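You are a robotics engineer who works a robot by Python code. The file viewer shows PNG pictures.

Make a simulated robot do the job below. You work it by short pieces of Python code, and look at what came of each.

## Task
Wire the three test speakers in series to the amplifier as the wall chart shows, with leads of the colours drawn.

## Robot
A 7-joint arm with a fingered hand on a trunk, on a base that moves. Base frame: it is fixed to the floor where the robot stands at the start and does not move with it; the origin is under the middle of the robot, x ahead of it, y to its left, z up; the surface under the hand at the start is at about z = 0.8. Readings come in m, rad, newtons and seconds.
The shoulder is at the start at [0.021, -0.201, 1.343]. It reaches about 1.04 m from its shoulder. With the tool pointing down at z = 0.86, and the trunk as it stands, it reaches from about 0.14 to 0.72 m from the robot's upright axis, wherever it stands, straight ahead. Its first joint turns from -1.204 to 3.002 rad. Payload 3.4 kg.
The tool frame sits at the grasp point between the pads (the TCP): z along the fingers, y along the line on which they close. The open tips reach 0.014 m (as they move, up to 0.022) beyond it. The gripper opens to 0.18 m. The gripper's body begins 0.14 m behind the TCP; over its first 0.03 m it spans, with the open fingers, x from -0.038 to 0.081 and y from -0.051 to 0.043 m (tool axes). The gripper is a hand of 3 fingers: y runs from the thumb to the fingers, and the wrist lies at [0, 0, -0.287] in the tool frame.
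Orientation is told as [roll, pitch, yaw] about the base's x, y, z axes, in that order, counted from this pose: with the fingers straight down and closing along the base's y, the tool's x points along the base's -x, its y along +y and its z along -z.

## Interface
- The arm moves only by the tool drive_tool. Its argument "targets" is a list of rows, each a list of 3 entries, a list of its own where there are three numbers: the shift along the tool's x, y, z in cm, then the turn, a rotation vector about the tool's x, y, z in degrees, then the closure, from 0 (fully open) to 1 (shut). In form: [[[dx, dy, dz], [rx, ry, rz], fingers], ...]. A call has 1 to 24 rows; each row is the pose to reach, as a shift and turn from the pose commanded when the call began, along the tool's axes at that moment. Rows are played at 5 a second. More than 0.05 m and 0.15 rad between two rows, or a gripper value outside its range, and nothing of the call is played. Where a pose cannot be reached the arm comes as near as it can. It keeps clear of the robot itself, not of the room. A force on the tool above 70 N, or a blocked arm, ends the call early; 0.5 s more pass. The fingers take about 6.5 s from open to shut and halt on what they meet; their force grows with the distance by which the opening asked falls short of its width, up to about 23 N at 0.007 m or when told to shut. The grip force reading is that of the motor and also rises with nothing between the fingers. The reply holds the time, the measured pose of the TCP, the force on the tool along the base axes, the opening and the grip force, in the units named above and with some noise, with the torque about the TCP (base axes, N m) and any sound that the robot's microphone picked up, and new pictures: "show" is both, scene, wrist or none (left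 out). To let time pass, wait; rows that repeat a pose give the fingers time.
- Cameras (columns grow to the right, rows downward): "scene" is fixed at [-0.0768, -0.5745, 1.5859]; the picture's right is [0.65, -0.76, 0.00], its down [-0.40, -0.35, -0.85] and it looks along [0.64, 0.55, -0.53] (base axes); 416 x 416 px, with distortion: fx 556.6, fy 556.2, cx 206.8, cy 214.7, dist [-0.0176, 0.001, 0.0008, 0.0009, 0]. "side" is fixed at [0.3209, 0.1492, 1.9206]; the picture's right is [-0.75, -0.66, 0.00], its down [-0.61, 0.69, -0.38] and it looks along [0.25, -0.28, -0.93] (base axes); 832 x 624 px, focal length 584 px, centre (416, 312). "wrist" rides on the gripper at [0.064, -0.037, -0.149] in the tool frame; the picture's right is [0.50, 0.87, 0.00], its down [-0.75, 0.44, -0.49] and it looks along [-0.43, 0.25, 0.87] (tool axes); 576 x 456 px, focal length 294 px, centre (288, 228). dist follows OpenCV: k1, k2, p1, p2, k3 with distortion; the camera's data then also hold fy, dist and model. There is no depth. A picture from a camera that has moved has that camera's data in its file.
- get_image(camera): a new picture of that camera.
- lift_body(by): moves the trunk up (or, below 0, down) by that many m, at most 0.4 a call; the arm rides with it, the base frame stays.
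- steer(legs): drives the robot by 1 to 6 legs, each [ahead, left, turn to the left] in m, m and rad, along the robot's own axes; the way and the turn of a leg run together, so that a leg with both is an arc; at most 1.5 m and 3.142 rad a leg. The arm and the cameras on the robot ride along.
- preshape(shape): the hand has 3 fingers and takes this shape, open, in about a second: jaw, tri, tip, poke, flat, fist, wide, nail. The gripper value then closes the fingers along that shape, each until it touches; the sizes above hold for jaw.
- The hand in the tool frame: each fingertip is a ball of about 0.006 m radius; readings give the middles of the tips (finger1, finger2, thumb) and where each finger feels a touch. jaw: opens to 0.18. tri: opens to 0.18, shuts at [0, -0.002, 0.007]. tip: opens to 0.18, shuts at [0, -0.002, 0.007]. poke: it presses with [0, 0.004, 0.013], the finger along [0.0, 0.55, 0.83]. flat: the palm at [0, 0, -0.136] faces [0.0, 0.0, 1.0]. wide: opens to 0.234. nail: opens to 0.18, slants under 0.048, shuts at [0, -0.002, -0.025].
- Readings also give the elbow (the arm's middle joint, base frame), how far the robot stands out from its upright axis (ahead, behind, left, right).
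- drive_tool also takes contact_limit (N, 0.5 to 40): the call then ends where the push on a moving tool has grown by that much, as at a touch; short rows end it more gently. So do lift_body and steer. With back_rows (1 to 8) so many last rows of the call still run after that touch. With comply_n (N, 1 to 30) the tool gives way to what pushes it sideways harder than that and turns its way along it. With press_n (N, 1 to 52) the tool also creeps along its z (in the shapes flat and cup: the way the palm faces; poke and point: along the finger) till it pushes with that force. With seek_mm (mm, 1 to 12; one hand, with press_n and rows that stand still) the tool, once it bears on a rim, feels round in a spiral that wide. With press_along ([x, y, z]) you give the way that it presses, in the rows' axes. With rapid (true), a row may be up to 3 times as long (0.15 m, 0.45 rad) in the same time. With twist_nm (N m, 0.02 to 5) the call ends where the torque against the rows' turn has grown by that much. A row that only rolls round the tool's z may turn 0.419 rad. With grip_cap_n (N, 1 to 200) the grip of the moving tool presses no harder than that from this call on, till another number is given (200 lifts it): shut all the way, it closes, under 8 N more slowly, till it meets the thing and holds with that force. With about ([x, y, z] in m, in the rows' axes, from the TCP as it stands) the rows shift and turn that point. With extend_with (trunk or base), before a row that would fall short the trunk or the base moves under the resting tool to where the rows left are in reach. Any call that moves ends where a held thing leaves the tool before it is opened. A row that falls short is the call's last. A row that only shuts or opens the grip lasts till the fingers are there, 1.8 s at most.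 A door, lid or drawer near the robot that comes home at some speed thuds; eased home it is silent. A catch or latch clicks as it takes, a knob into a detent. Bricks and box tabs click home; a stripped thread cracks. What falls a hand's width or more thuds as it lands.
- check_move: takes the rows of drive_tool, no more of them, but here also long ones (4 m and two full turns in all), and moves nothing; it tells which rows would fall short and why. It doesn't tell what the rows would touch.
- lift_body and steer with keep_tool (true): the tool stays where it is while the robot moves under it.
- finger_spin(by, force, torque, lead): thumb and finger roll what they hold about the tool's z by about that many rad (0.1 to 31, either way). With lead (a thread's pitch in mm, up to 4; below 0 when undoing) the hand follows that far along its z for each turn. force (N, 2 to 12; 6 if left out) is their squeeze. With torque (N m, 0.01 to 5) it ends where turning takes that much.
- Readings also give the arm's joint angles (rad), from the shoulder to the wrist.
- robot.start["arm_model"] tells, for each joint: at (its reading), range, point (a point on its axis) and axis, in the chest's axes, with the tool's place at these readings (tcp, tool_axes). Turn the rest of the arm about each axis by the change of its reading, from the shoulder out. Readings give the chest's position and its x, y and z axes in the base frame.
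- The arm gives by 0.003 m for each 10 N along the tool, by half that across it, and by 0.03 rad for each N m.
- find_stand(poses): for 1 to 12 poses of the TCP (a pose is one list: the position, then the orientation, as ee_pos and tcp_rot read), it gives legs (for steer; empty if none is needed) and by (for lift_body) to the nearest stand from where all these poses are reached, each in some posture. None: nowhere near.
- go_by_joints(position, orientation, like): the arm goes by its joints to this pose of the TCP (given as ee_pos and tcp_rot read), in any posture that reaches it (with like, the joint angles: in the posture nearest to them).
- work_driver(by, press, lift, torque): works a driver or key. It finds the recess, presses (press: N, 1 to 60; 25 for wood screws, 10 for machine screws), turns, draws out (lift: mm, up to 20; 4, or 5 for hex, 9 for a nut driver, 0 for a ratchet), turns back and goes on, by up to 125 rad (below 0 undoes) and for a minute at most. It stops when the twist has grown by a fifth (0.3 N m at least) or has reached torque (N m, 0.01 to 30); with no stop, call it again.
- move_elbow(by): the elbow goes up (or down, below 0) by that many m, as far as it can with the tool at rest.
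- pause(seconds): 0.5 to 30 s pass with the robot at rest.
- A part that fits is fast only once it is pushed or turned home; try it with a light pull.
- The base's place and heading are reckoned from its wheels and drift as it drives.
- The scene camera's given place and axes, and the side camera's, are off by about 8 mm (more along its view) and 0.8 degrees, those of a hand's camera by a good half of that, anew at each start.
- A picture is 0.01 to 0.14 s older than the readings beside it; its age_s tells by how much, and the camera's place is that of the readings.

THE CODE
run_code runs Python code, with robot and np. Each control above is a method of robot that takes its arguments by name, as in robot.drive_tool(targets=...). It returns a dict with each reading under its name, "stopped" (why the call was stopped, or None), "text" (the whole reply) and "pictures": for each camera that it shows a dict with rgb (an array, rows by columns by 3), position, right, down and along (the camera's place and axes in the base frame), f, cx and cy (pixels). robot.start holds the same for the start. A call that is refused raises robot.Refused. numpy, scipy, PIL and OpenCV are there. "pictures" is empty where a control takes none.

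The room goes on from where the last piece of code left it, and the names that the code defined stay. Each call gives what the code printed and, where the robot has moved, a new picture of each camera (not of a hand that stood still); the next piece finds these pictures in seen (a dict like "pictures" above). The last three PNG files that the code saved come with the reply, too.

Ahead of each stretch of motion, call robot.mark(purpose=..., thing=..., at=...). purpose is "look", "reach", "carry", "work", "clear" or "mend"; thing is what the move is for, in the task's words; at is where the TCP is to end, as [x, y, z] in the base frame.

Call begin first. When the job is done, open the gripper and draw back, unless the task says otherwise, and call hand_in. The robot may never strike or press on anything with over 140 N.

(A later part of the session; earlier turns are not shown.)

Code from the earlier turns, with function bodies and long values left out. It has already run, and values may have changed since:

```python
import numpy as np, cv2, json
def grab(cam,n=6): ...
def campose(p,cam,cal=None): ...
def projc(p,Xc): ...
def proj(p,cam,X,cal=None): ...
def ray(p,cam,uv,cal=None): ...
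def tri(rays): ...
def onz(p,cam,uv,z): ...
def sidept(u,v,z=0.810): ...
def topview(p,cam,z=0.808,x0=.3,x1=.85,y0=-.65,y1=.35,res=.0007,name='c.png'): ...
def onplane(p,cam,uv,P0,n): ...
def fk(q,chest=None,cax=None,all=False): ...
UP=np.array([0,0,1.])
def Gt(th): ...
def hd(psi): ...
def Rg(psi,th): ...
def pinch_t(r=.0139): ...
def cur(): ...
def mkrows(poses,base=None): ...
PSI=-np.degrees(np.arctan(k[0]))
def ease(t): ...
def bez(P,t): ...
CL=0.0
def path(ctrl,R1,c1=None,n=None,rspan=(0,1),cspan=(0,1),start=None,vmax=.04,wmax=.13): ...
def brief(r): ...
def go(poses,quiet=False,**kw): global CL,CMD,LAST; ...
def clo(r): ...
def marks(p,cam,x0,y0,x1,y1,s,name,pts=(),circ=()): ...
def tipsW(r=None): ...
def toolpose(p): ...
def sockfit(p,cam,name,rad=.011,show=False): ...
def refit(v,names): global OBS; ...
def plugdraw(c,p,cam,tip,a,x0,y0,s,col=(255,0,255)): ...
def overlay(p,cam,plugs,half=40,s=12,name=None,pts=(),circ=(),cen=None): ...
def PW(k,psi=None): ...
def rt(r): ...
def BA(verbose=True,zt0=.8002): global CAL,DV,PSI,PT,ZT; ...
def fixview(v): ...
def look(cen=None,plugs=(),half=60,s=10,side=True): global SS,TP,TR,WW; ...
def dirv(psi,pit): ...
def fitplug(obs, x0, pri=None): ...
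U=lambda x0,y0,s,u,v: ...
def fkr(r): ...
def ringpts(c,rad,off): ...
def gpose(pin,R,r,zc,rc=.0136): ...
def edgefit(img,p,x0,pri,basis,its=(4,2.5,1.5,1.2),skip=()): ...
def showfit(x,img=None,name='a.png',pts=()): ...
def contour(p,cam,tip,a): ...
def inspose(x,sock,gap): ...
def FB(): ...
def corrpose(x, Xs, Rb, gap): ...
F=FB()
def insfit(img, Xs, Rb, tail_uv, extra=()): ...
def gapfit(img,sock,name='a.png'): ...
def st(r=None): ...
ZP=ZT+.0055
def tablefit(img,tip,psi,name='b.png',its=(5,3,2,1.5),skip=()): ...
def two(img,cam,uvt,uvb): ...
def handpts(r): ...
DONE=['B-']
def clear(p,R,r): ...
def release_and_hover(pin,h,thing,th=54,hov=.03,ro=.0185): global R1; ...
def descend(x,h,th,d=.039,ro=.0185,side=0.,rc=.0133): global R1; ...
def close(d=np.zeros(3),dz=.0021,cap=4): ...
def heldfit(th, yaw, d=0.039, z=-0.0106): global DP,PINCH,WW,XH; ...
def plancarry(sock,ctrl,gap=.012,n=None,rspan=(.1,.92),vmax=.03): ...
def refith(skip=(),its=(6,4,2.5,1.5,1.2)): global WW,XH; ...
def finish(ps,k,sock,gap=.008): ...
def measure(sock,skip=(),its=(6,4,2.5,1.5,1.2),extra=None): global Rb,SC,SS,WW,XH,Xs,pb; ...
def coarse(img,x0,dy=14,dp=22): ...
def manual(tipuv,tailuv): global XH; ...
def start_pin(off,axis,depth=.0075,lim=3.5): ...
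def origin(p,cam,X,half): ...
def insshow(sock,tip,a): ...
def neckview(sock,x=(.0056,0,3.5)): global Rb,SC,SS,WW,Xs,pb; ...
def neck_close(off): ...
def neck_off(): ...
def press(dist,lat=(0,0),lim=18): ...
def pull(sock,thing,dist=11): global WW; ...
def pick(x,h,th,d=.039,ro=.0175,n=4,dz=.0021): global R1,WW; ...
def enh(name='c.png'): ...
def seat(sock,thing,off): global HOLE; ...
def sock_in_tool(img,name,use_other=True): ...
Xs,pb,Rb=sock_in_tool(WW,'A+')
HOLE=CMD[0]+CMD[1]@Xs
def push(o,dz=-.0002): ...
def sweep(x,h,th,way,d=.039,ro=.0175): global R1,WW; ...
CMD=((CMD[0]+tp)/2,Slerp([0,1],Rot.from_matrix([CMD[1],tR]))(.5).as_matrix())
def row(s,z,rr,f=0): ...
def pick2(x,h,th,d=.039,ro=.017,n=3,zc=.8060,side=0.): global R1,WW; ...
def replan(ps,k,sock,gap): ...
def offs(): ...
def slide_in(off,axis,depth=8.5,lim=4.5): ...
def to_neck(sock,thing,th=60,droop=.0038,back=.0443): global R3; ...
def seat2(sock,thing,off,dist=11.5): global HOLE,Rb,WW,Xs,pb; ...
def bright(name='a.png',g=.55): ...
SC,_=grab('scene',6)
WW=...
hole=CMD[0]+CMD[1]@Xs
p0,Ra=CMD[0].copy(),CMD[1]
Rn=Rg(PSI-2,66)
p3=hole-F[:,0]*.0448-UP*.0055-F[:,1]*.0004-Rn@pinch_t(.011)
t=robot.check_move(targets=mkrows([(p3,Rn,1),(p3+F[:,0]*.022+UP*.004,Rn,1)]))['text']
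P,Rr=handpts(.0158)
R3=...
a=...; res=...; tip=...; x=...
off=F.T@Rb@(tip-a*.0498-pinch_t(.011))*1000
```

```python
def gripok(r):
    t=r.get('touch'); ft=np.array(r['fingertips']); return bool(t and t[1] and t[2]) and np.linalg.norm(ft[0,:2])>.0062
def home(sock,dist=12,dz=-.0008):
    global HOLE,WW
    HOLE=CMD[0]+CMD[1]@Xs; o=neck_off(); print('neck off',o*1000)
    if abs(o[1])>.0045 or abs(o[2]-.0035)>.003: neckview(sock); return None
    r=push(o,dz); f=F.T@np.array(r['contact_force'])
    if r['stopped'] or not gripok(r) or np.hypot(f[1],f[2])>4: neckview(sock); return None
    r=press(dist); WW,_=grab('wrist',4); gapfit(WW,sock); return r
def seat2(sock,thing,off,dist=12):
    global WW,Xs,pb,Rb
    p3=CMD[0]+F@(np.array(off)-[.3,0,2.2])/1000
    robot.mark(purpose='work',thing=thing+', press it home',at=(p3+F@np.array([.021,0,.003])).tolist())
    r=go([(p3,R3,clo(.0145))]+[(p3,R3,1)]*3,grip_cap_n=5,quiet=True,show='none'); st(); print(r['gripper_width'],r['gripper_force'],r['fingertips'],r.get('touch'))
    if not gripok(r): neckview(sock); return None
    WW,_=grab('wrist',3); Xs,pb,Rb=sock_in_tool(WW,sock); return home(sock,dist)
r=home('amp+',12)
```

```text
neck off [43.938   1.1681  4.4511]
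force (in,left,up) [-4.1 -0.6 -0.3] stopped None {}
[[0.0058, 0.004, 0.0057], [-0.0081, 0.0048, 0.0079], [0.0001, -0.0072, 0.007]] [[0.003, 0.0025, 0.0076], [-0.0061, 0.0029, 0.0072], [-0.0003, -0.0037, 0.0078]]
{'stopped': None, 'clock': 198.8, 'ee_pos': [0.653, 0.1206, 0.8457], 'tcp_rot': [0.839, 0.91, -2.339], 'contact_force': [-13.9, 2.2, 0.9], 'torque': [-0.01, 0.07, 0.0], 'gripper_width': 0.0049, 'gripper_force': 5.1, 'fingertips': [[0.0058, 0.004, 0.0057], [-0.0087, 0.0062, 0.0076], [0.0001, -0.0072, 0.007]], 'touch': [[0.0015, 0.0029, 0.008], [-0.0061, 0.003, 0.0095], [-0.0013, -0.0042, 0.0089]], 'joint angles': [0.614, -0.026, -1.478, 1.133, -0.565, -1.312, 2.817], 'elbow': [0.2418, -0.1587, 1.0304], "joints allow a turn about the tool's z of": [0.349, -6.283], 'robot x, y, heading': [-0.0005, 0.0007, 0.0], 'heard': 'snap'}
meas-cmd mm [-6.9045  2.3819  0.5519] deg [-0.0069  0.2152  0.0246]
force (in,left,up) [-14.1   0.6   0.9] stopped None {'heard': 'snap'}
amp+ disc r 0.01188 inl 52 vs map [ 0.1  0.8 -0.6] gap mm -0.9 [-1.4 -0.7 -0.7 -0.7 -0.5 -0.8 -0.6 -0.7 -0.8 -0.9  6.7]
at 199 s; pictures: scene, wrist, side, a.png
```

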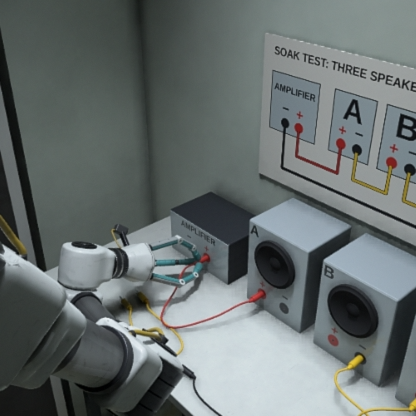

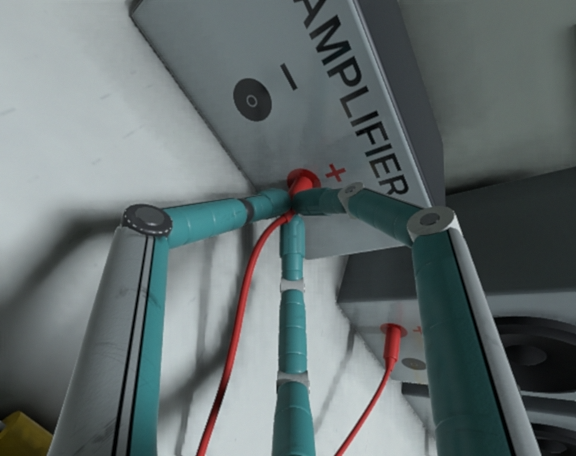

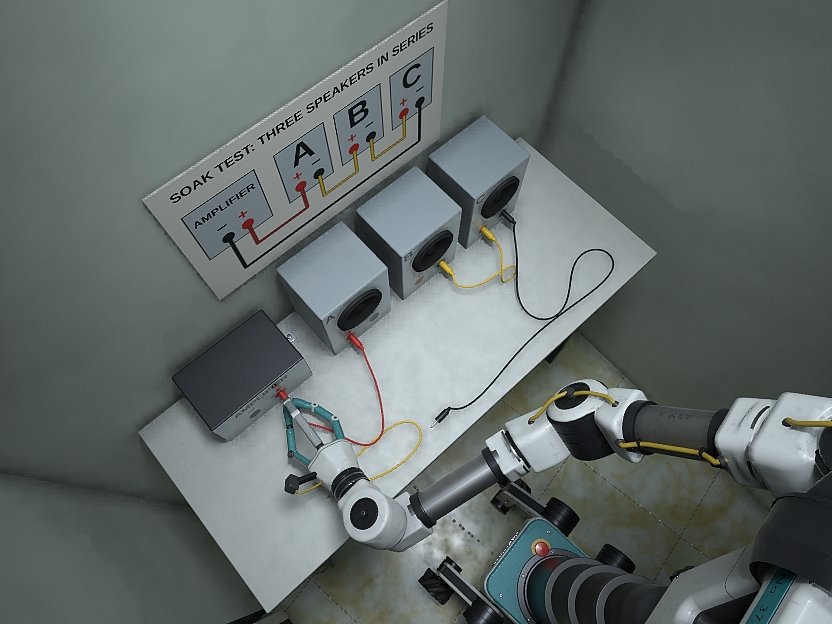

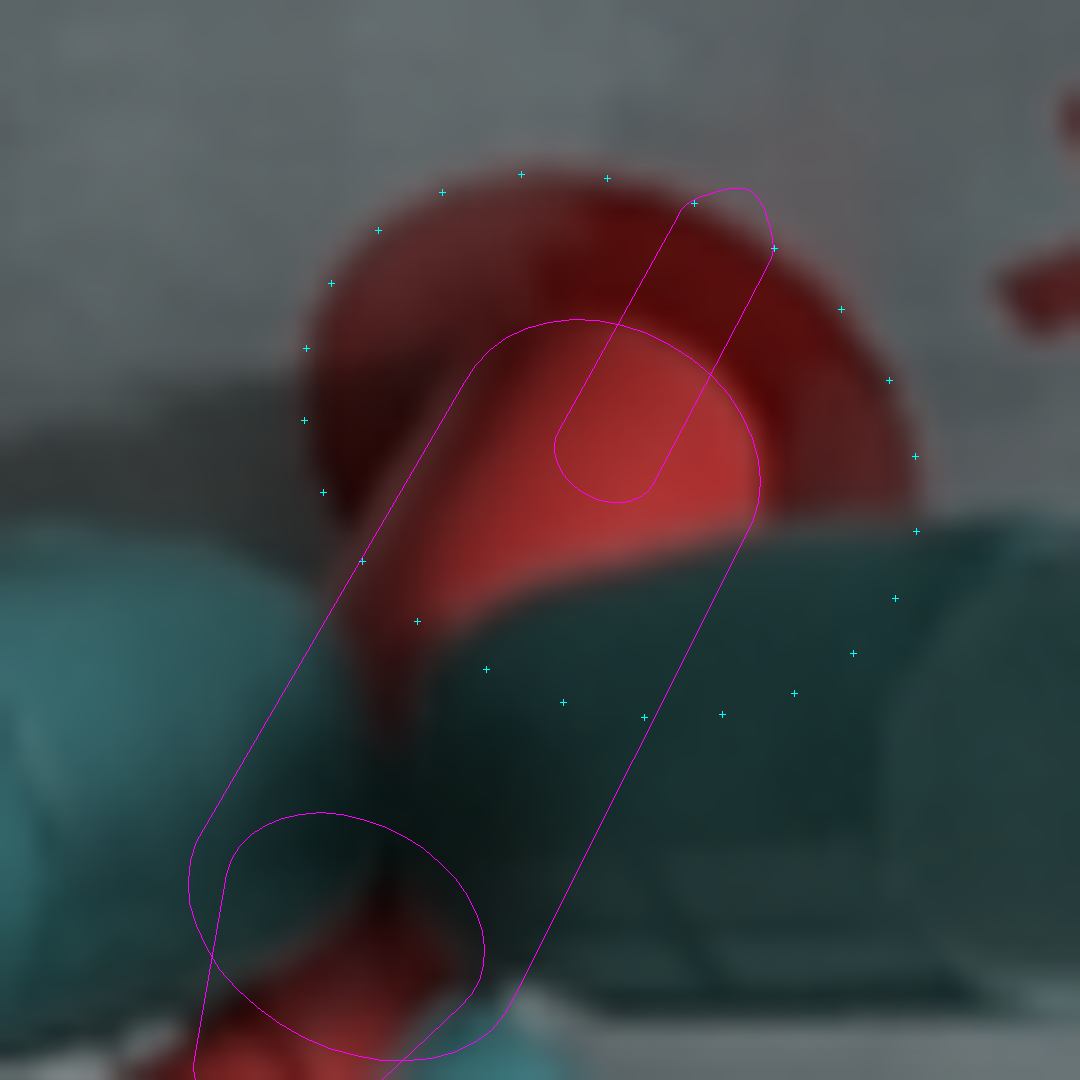

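```python
g=pull('amp+','red lead plug in the amplifier +',dist=10.5); print(DONE)
if 'amp+' in DONE:
    tip=np.array([.5335,.1816,ZP]); psi=76; h=74
    pin=tip-hd(psi)*.039; Rk=Rg(h,53); pg=gpose(pin,Rk,.017,.8072,.0133)
    t=robot.check_move(targets=mkrows([(CMD[0]+UP*.05-F[:,0]*.05,CMD[1],CL),(pg+UP*.05,Rk,CL),(pg,Rk,CL)]))['text']; print(t)
    if t.startswith('every row'):
        r=release_and_hover(pin,h,'second yellow lead plug',th=53,hov=.011,ro=.017)
        WW,_=grab('wrist',4); xa=tablefit(WW,tip,psi,'a.png')
        SS,_=grab('side',4); topview(SS,'side',z=.805,x0=.38,x1=.72,y0=-.15,y1=.27,res=.00035,name='b.png')
```

```text
force (in,left,up) [1.1 2.2 1.8] stopped None {}
[[0.0058, 0.004, 0.0057], [-0.0075, 0.006, 0.0072], [0.0001, -0.0072, 0.007]]
amp+ disc r 0.01197 inl 56 vs map [ 0.1  0.5 -0.3] gap mm -0.7 [-0.9 -0.5 -0.2 -0.4 -0.2 -0.4 -0.4 -0.5 -0.6 -0.9 -1. ]
['B-', 'C+', 'A+', 'C-', 'amp+']
every row is in reach
fingertips at the last pose, as now bent (base frame): [[0.525, 0.151, 0.821], [0.533, 0.143, 0.812], [0.519, 0.147, 0.812]]
20 rows; least room {'box': 34, 'B-': 241, 'C+': 327, 'A+': 122, 'C-': 376, 'amp+': 15}
{'stopped': None, 'clock': 206.3, 'ee_pos': [0.5236, 0.1429, 0.8293], 'tcp_rot': [0.586, 0.768, -1.081], 'contact_force': [0.9, 0.2, -0.7], 'torque': [0.02, -0.02, 0.0], 'gripper_width': 0.022, 'gripper_force': 0.1, 'fingertips': [[0.0147, 0.0092, 0.0075], [-0.0154, 0.0083, 0.0064], [-0.0004, -0.0168, 0.0071]], 'joint angles': [1.115, 0.522, -2.021, 1.616, 0.105, -0.065, 2.025], 'elbow': [0.3305, -0.367, 1.1769], "joints allow a turn about the tool's z of": [2.967, -6.283], 'robot x, y, heading': [-0.0005, 0.0007, 0.0]}
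meas-cmd mm [-0.0272  0.6684  0.0989] deg [0.2183 0.1075 0.2448]
edges [18, 14, 5, 9, 3] rms px 0.37 pri [ 0.  -0.1]
a.png origin 202 124 scale 7
[ 0.5337  0.1839  0.8059 76.5304 -0.0094]
at 206 s; pictures: scene, wrist, side, c.png, a.png, b.png
```

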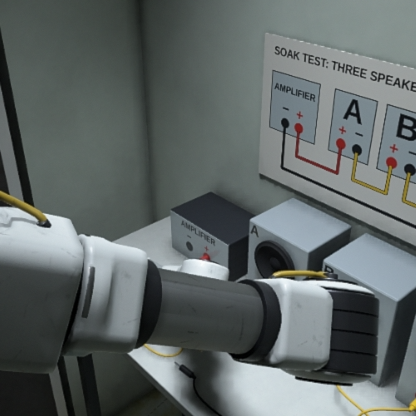

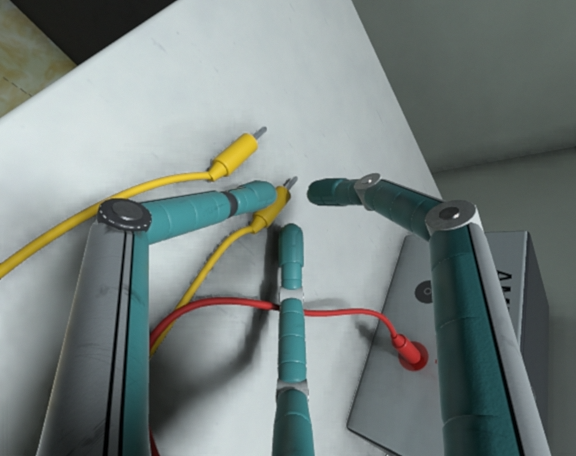

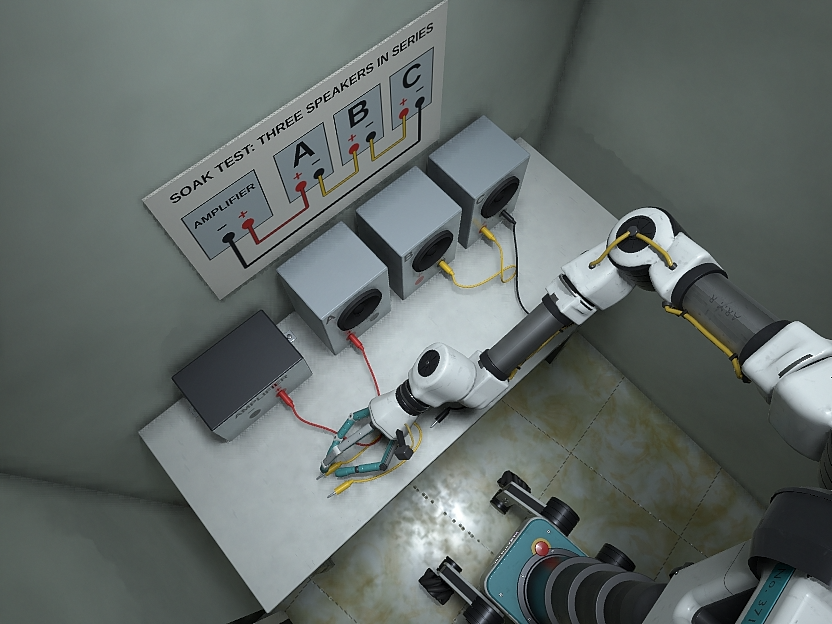

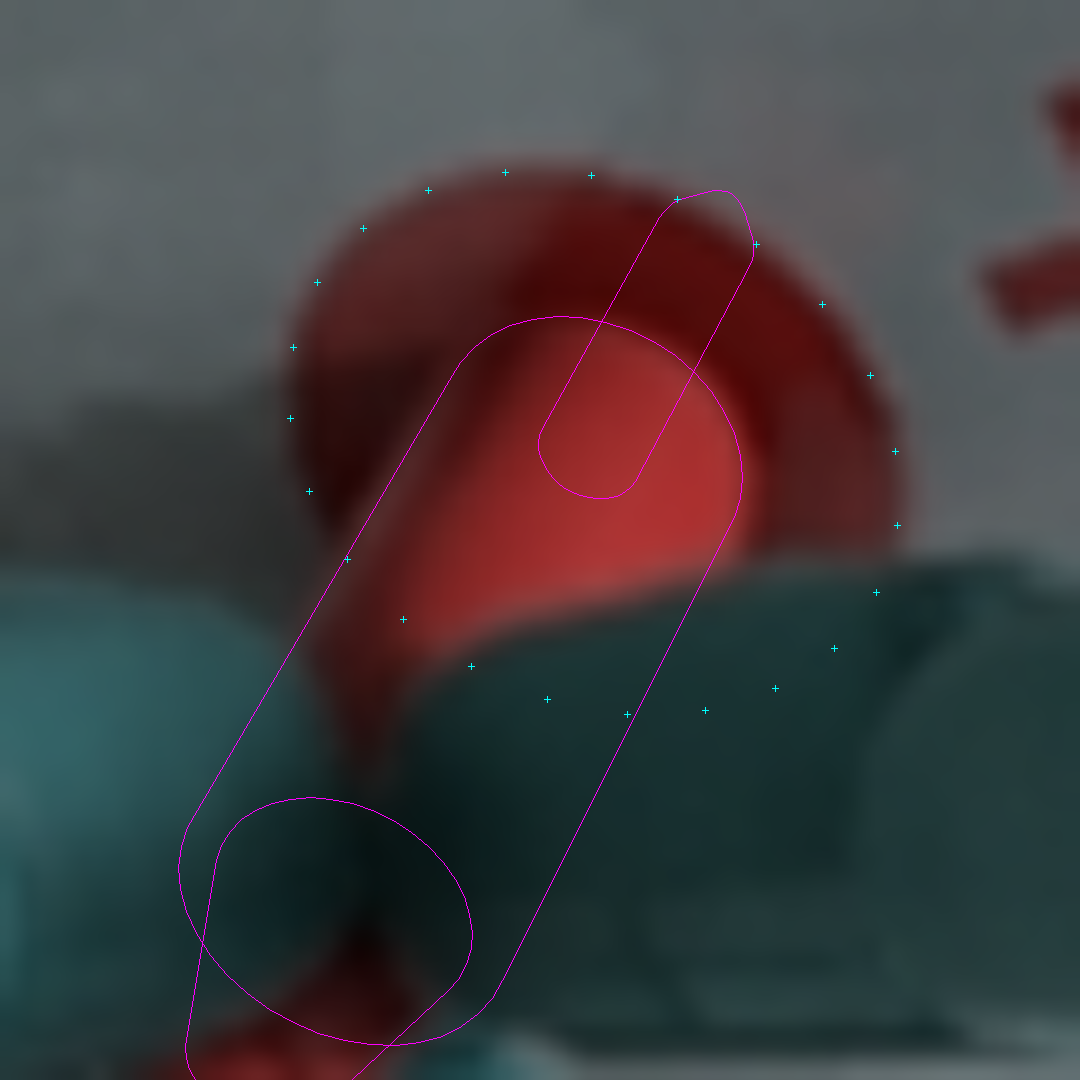

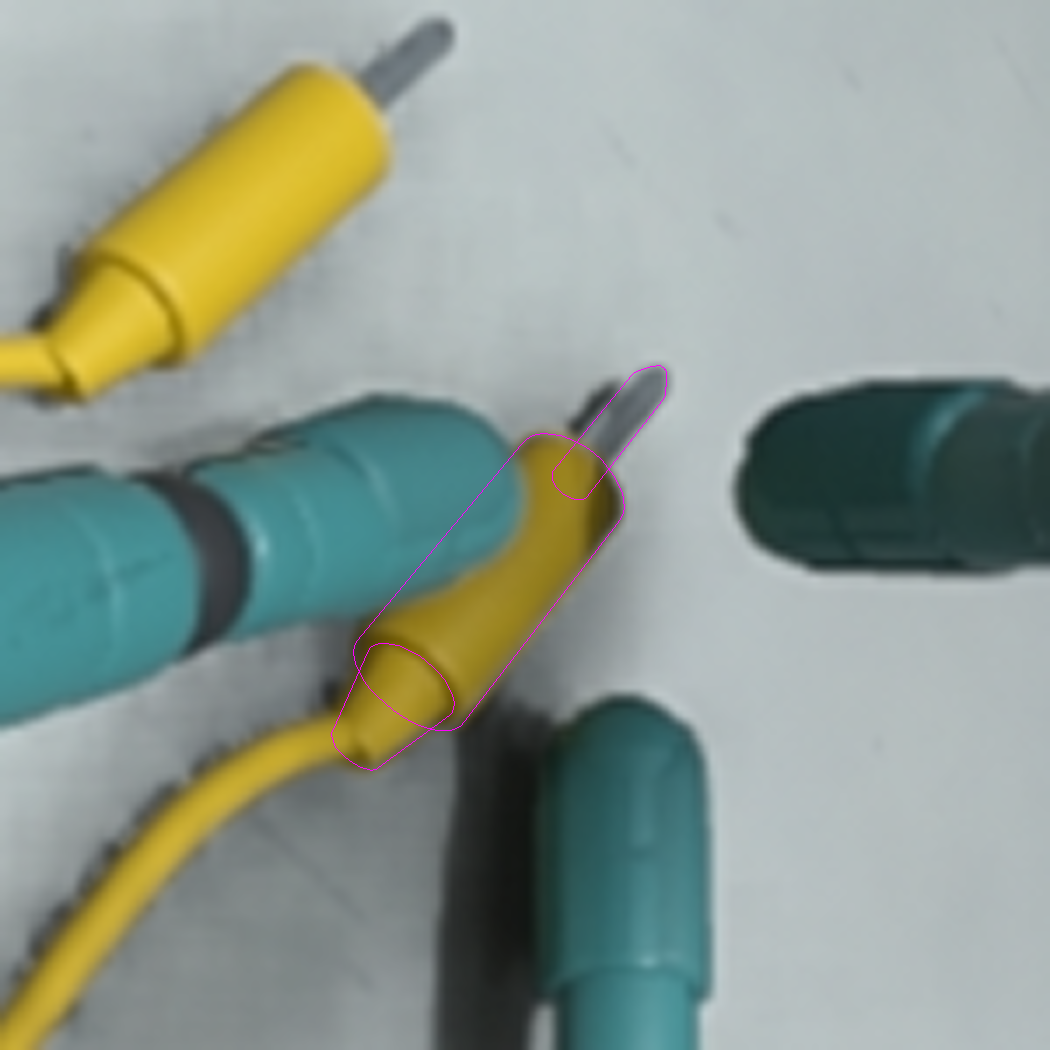

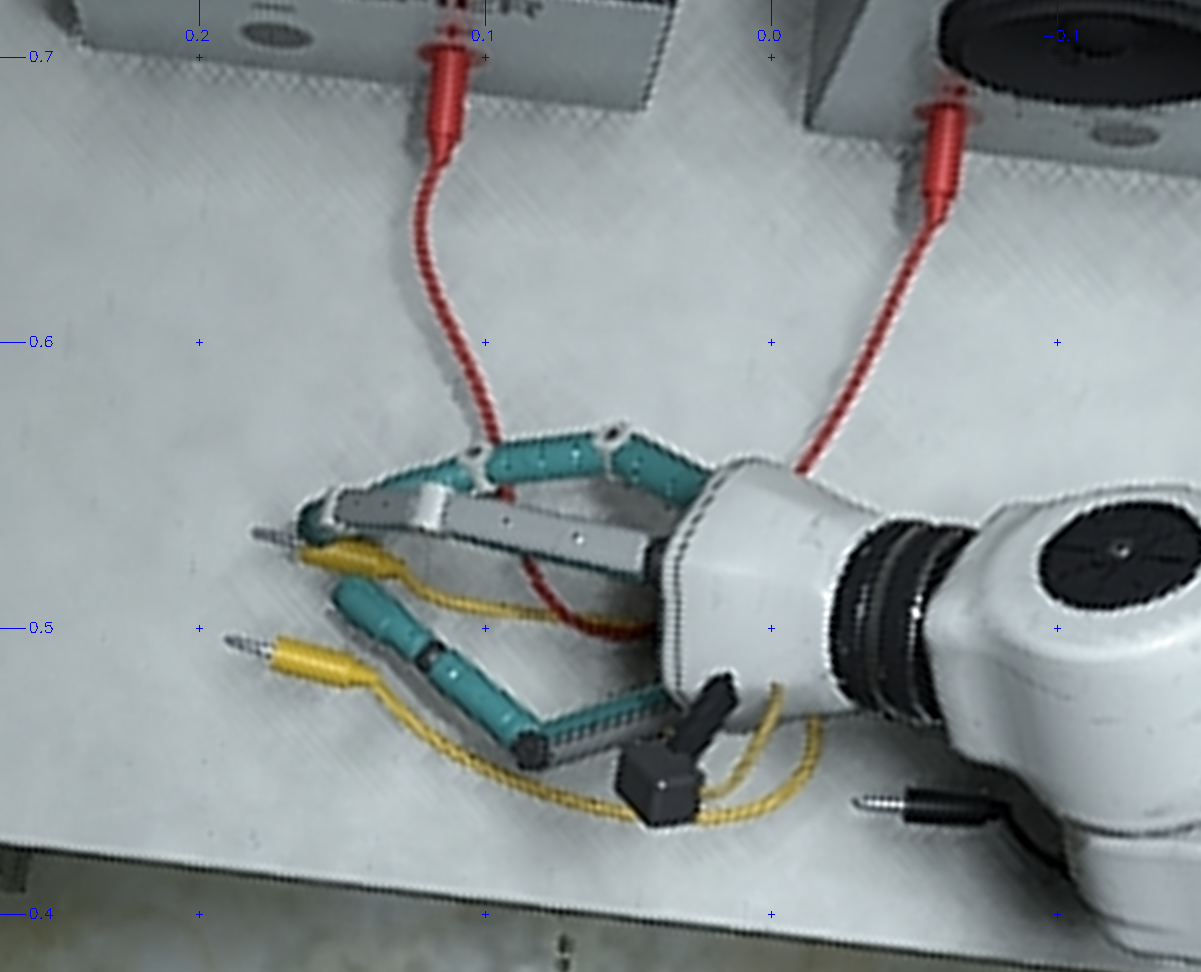

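```python
xa[:2]=[.5335,.1827]
r=pick2(xa,74,53,d=.0385)
```

```text
force (in,left,up) [-0.1  0.2  0.5] stopped None {}
[[0.0147, 0.0092, 0.0075], [-0.0154, 0.0083, 0.0064], [-0.0004, -0.0168, 0.0071]] [None, None, [-0.0038, -0.0182, 0.0146]]
edges [19, 24, 6, 8, 3] rms px 0.5 pri [-0.  -0.2]
b.png origin 215 124 scale 7
[ 0.5315  0.1824  0.8059 76.6122 -0.0201]
offset mm [-0.3661 -0.7593 -2.0614]
extra 0.00115 dz 0.0019398092022232705
force (in,left,up) [-0.6 -0.2  2.8] stopped None {}
4.2 [[0.0059, 0.0027, 0.0045], [-0.0087, 0.0063, 0.0068], [-0.0001, -0.0122, 0.0057]] [[0.0012, 0.0014, 0.009], [-0.0071, 0.0034, 0.0066], [-0.0024, -0.0097, 0.0091]]
edges [20, 7, 4, 7, 3] rms px 0.43 pri [ 0.  -0.4]
XH [ 0.0417  0.0033 -0.0099  5.4438  0.9109] DP 0.0401026252994906 PINCH [ 0.0018 -0.0005 -0.0105]
a.png origin 242 151 scale 12
at 209 s; pictures: scene, wrist, side, b.png, a.png
```

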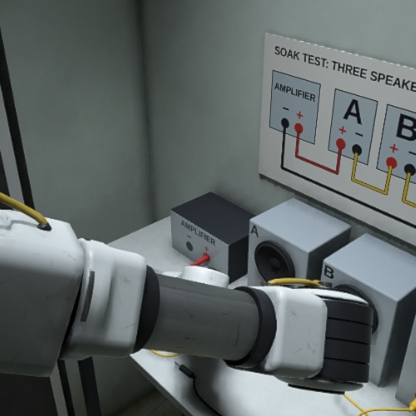

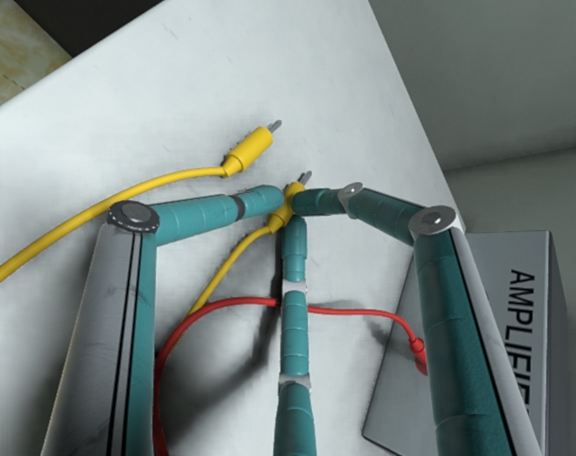

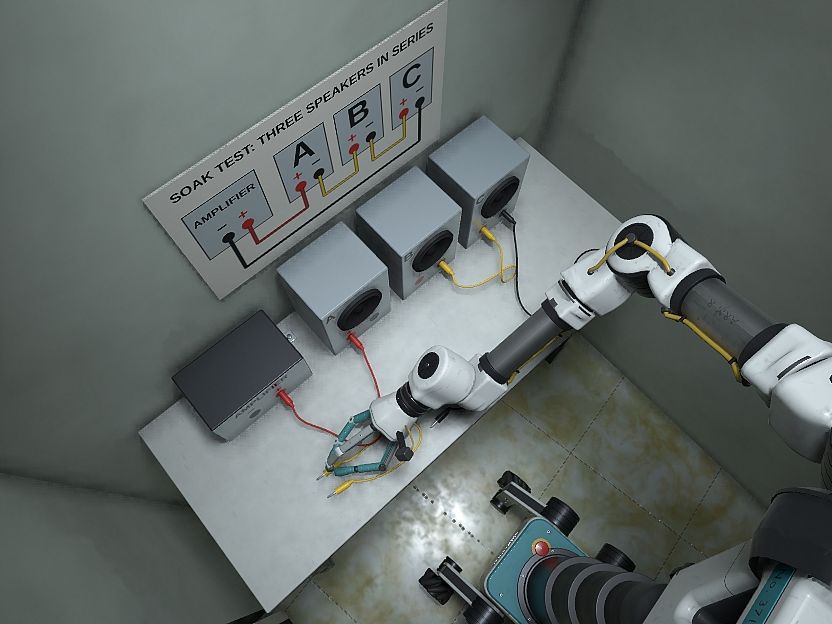

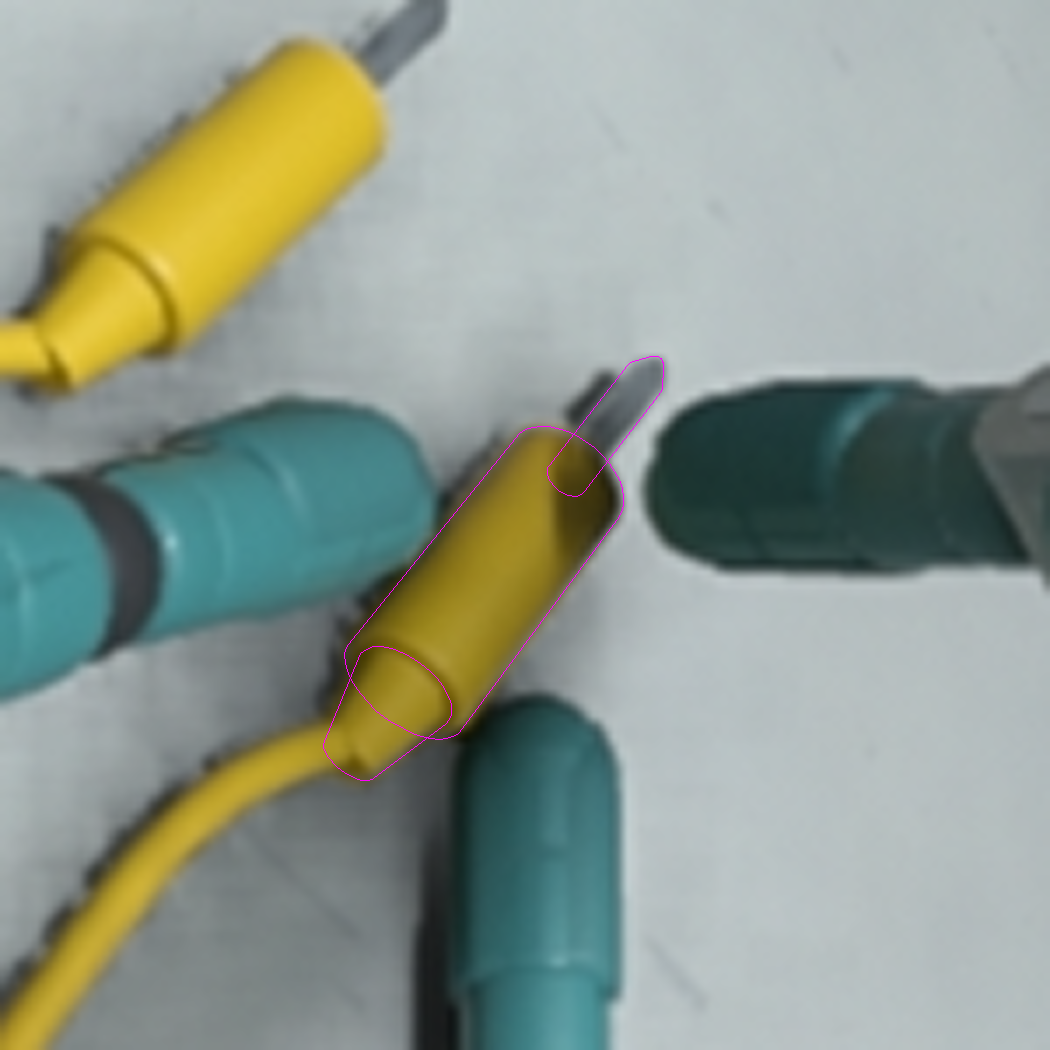

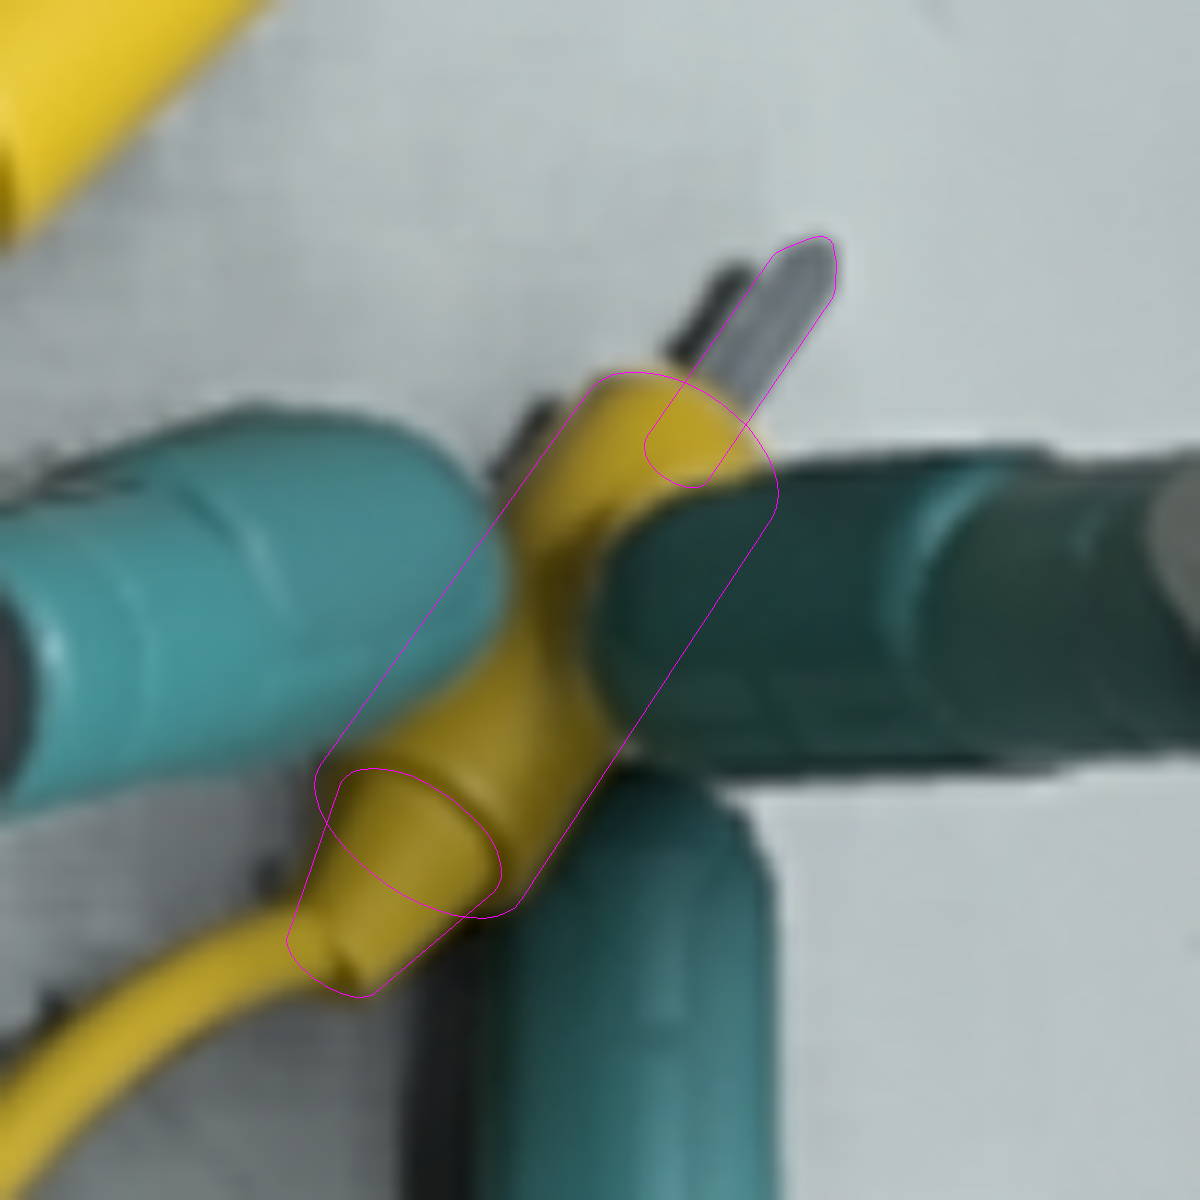

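```python
PINCH=np.array([.0018,.0002,-.0100]); DP=.0395
ps=plancarry('B+',[np.array([.44,.16,.92]),np.array([.48,.03,.98]),np.array([.51,-.14,.93]),np.array([.52,-.24,.885])],gap=.005,n=30,rspan=(.15,.8))
for p,R,c in ps[::3]: print(p.round(3),end=' ')
robot.mark(purpose='carry',thing='yellow lead plug to speaker B + socket',at=ps[-1][0].tolist())
k=11
r=go(ps[:k])
if not r['stopped']: refith(its=(4,2.5,1.5,1.2))
SS,_=grab('side',3); topview(SS,'side',name='b.png')
```

```text
30 rows; least room {'box': 17, 'B-': 36, 'C+': 142, 'A+': 123, 'C-': 200, 'amp+': 98} pin gap 0.005
[0.524 0.143 0.815] [0.52  0.143 0.831] [0.505 0.138 0.863] [0.488 0.104 0.901] [0.487 0.023 0.925] [ 0.503 -0.084  0.921] [ 0.528 -0.172  0.896] [ 0.556 -0.216  0.871] [ 0.582 -0.226  0.856] [ 0.599 -0.227  0.85 ] {'stopped': None, 'clock': 212.4, 'ee_pos': [0.485, 0.0799, 0.9119], 'tcp_rot': [0.587, 0.762, -1.477], 'contact_force': [0.1, 0.2, 0.2], 'torque': [0.02, 0.01, -0.01], 'gripper_width': 0.0089, 'gripper_force': 2.7, 'fingertips': [[0.0059, 0.0027, 0.0045], [-0.0087, 0.0063, 0.0068], [-0.0003, -0.0116, 0.0071]], 'touch': [[0.0004, 0.001, 0.0092], [-0.0073, 0.0032, 0.0076], [-0.0022, -0.0078, 0.0074]], 'joint angles': [0.97, 0.749, -1.841, 2.105, -0.089, -0.665, 2.244], 'elbow': [0.2652, -0.4409, 1.1629], "joints allow a turn about the tool's z of": [2.443, -6.109], 'robot x, y, heading': [-0.0006, 0.0007, 0.0]}
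meas-cmd mm [-0.7583 -1.8794  0.0391] deg [-0.104  -0.0343 -0.1552]
edges [20, 6, 6, 9, 3] rms px 0.26 pri [ 0.4  0.1 -0.1]
[ 0.0414  0.0049 -0.0088  6.728   1.7493]
a.png origin 242 151 scale 12
at 213 s; pictures: scene, wrist, side, a.png, b.png
```

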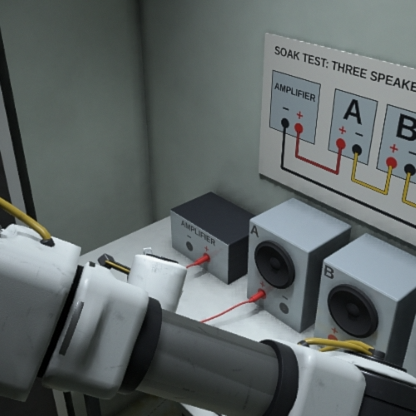

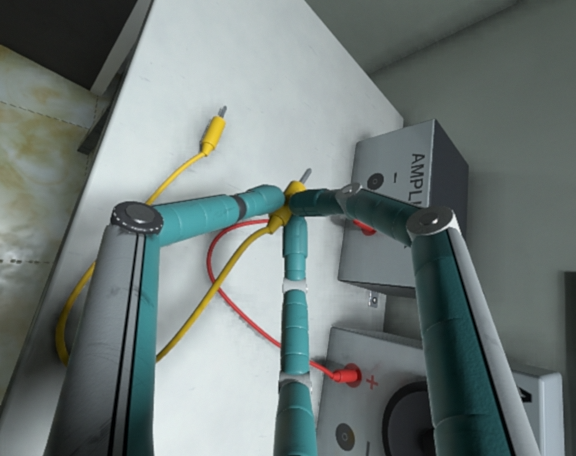

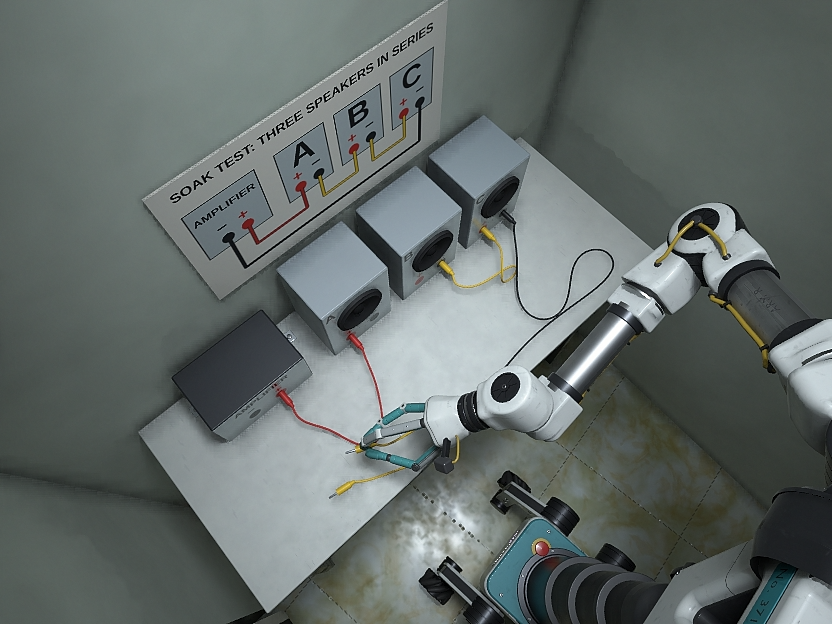

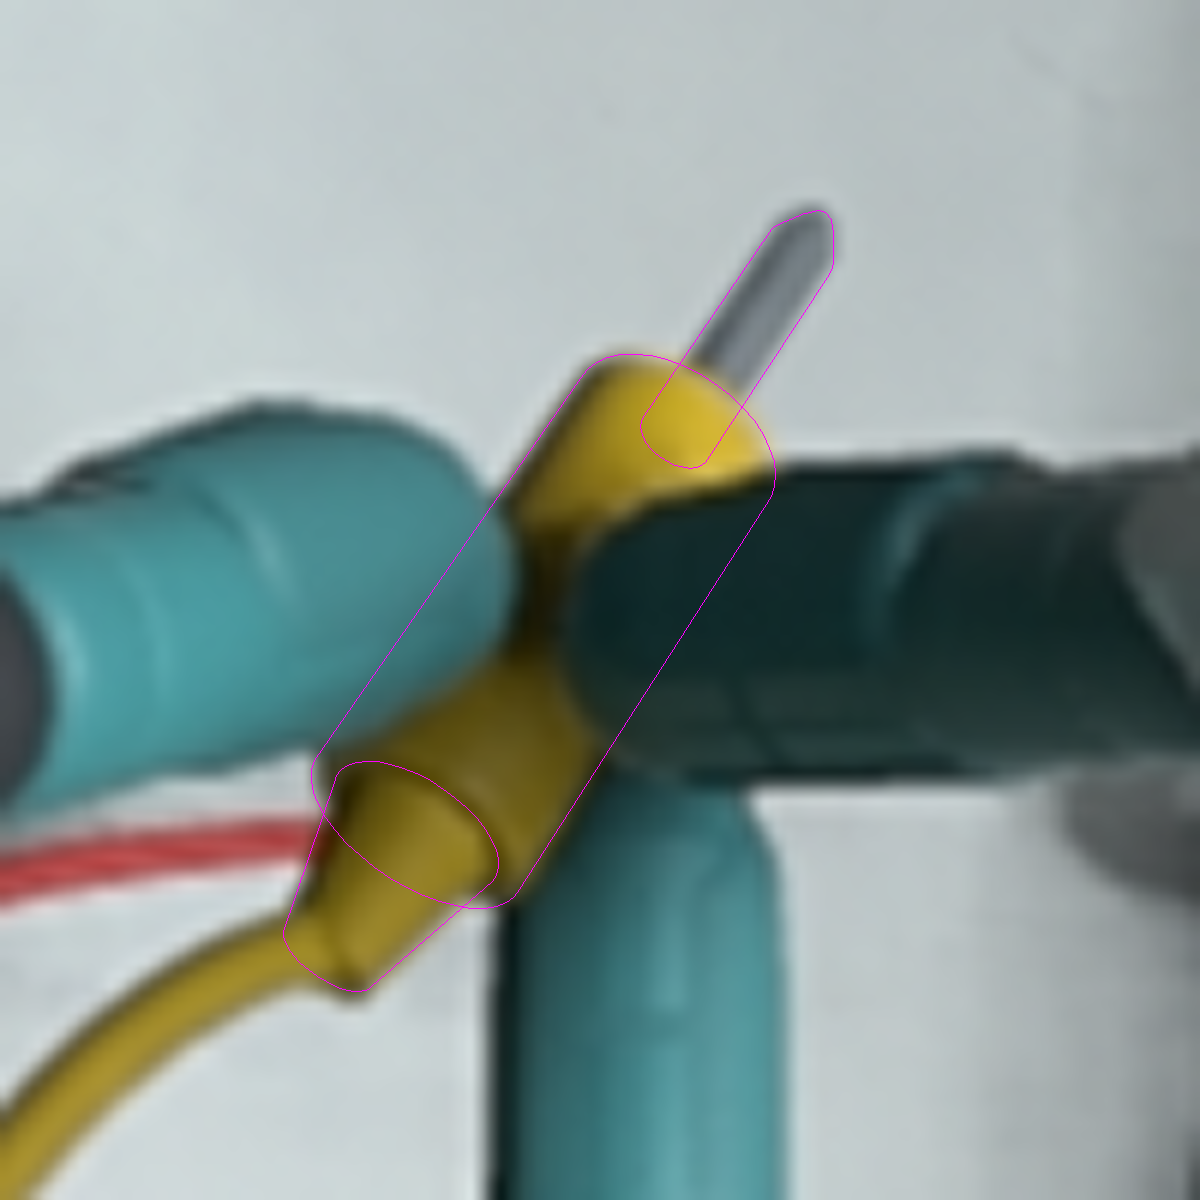

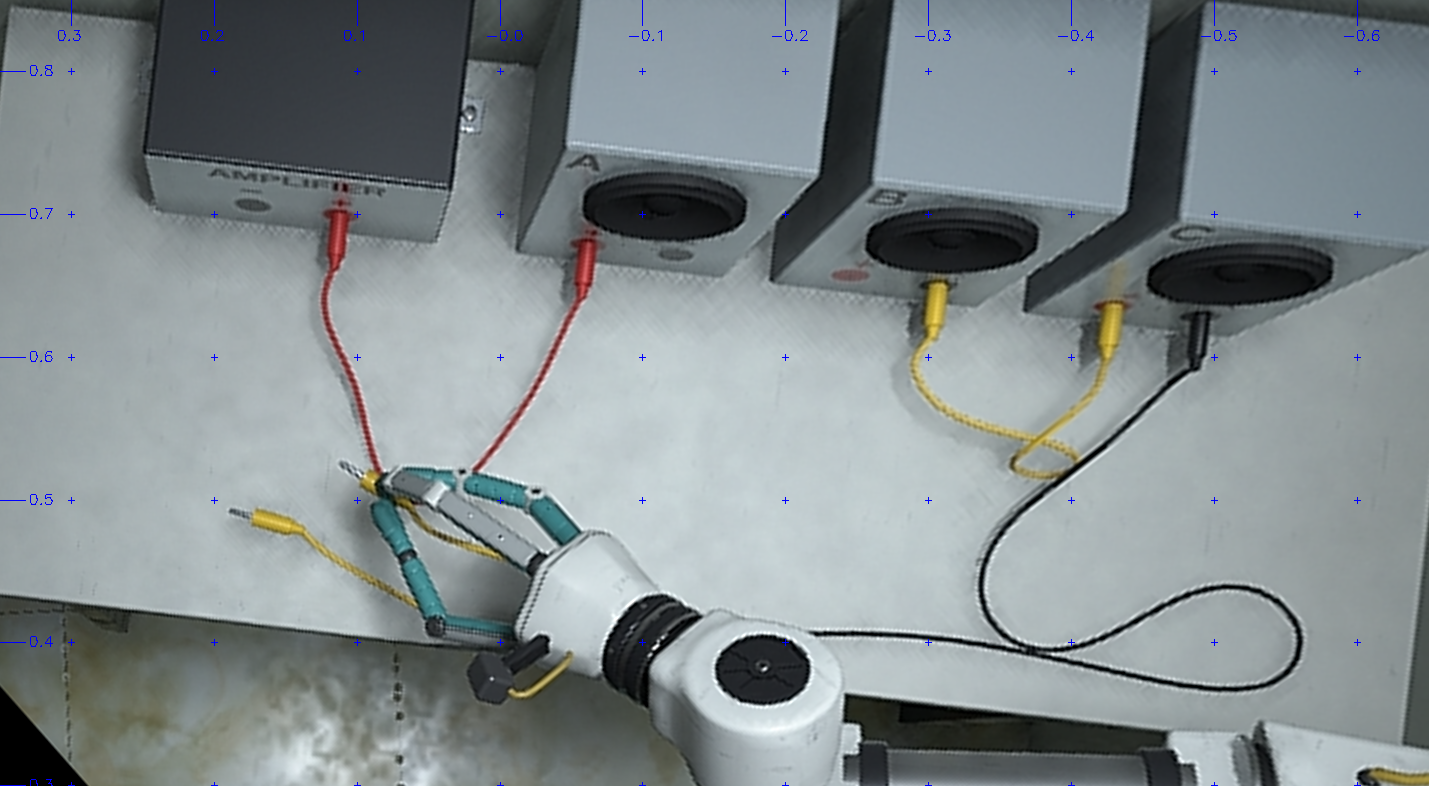

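```python
ps=replan(ps,k,'B+',.005)
m=len(ps); w=lambda i:np.sin(np.pi*min(1,(i+1)/10))**1.0
ps=[(p+np.array([.028,0,-.012])*w(i),R,c) for i,(p,R,c) in enumerate(ps)]
print(max(np.linalg.norm(a[0]-b[0]) for a,b in zip([CMD]+ps[:-1],ps)))
k=12
r=go(ps[:k])
if not r['stopped']: refith(its=(4,2.5,1.5,1.2))
SS,_=grab('side',3); topview(SS,'side',name='b.png')
```

```text
0.037695228759928576
{'stopped': None, 'clock': 215.5, 'ee_pos': [0.5637, -0.2211, 0.8647], 'tcp_rot': [0.578, 0.757, -2.597], 'contact_force': [0.4, 0.0, 0.0], 'torque': [0.0, 0.03, -0.01], 'gripper_width': 0.0095, 'gripper_force': 3.0, 'fingertips': [[0.0059, 0.0027, 0.0045], [-0.0087, 0.0063, 0.0068], [-0.0003, -0.0116, 0.0071]], 'touch': [[0.0004, 0.0007, 0.0086], [-0.0065, 0.0037, 0.0079], [-0.0032, -0.0081, 0.0073]], 'joint angles': [0.506, 0.866, -1.368, 2.016, -0.278, -1.293, 2.733], 'elbow': [0.1576, -0.4765, 1.107], "joints allow a turn about the tool's z of": [1.571, -6.283], 'robot x, y, heading': [-0.0005, 0.0007, 0.0]}
meas-cmd mm [-1.3356  0.8136  0.4688] deg [-0.0256  0.0704 -0.0195]
edges [18, 5, 6, 8, 3] rms px 0.32 pri [0.3 0.3 0.4]
[ 0.0414  0.0038 -0.0099  4.9324 -0.0914]
a.png origin 242 151 scale 12
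at 216 s; pictures: scene, wrist, side, a.png, b.png
```

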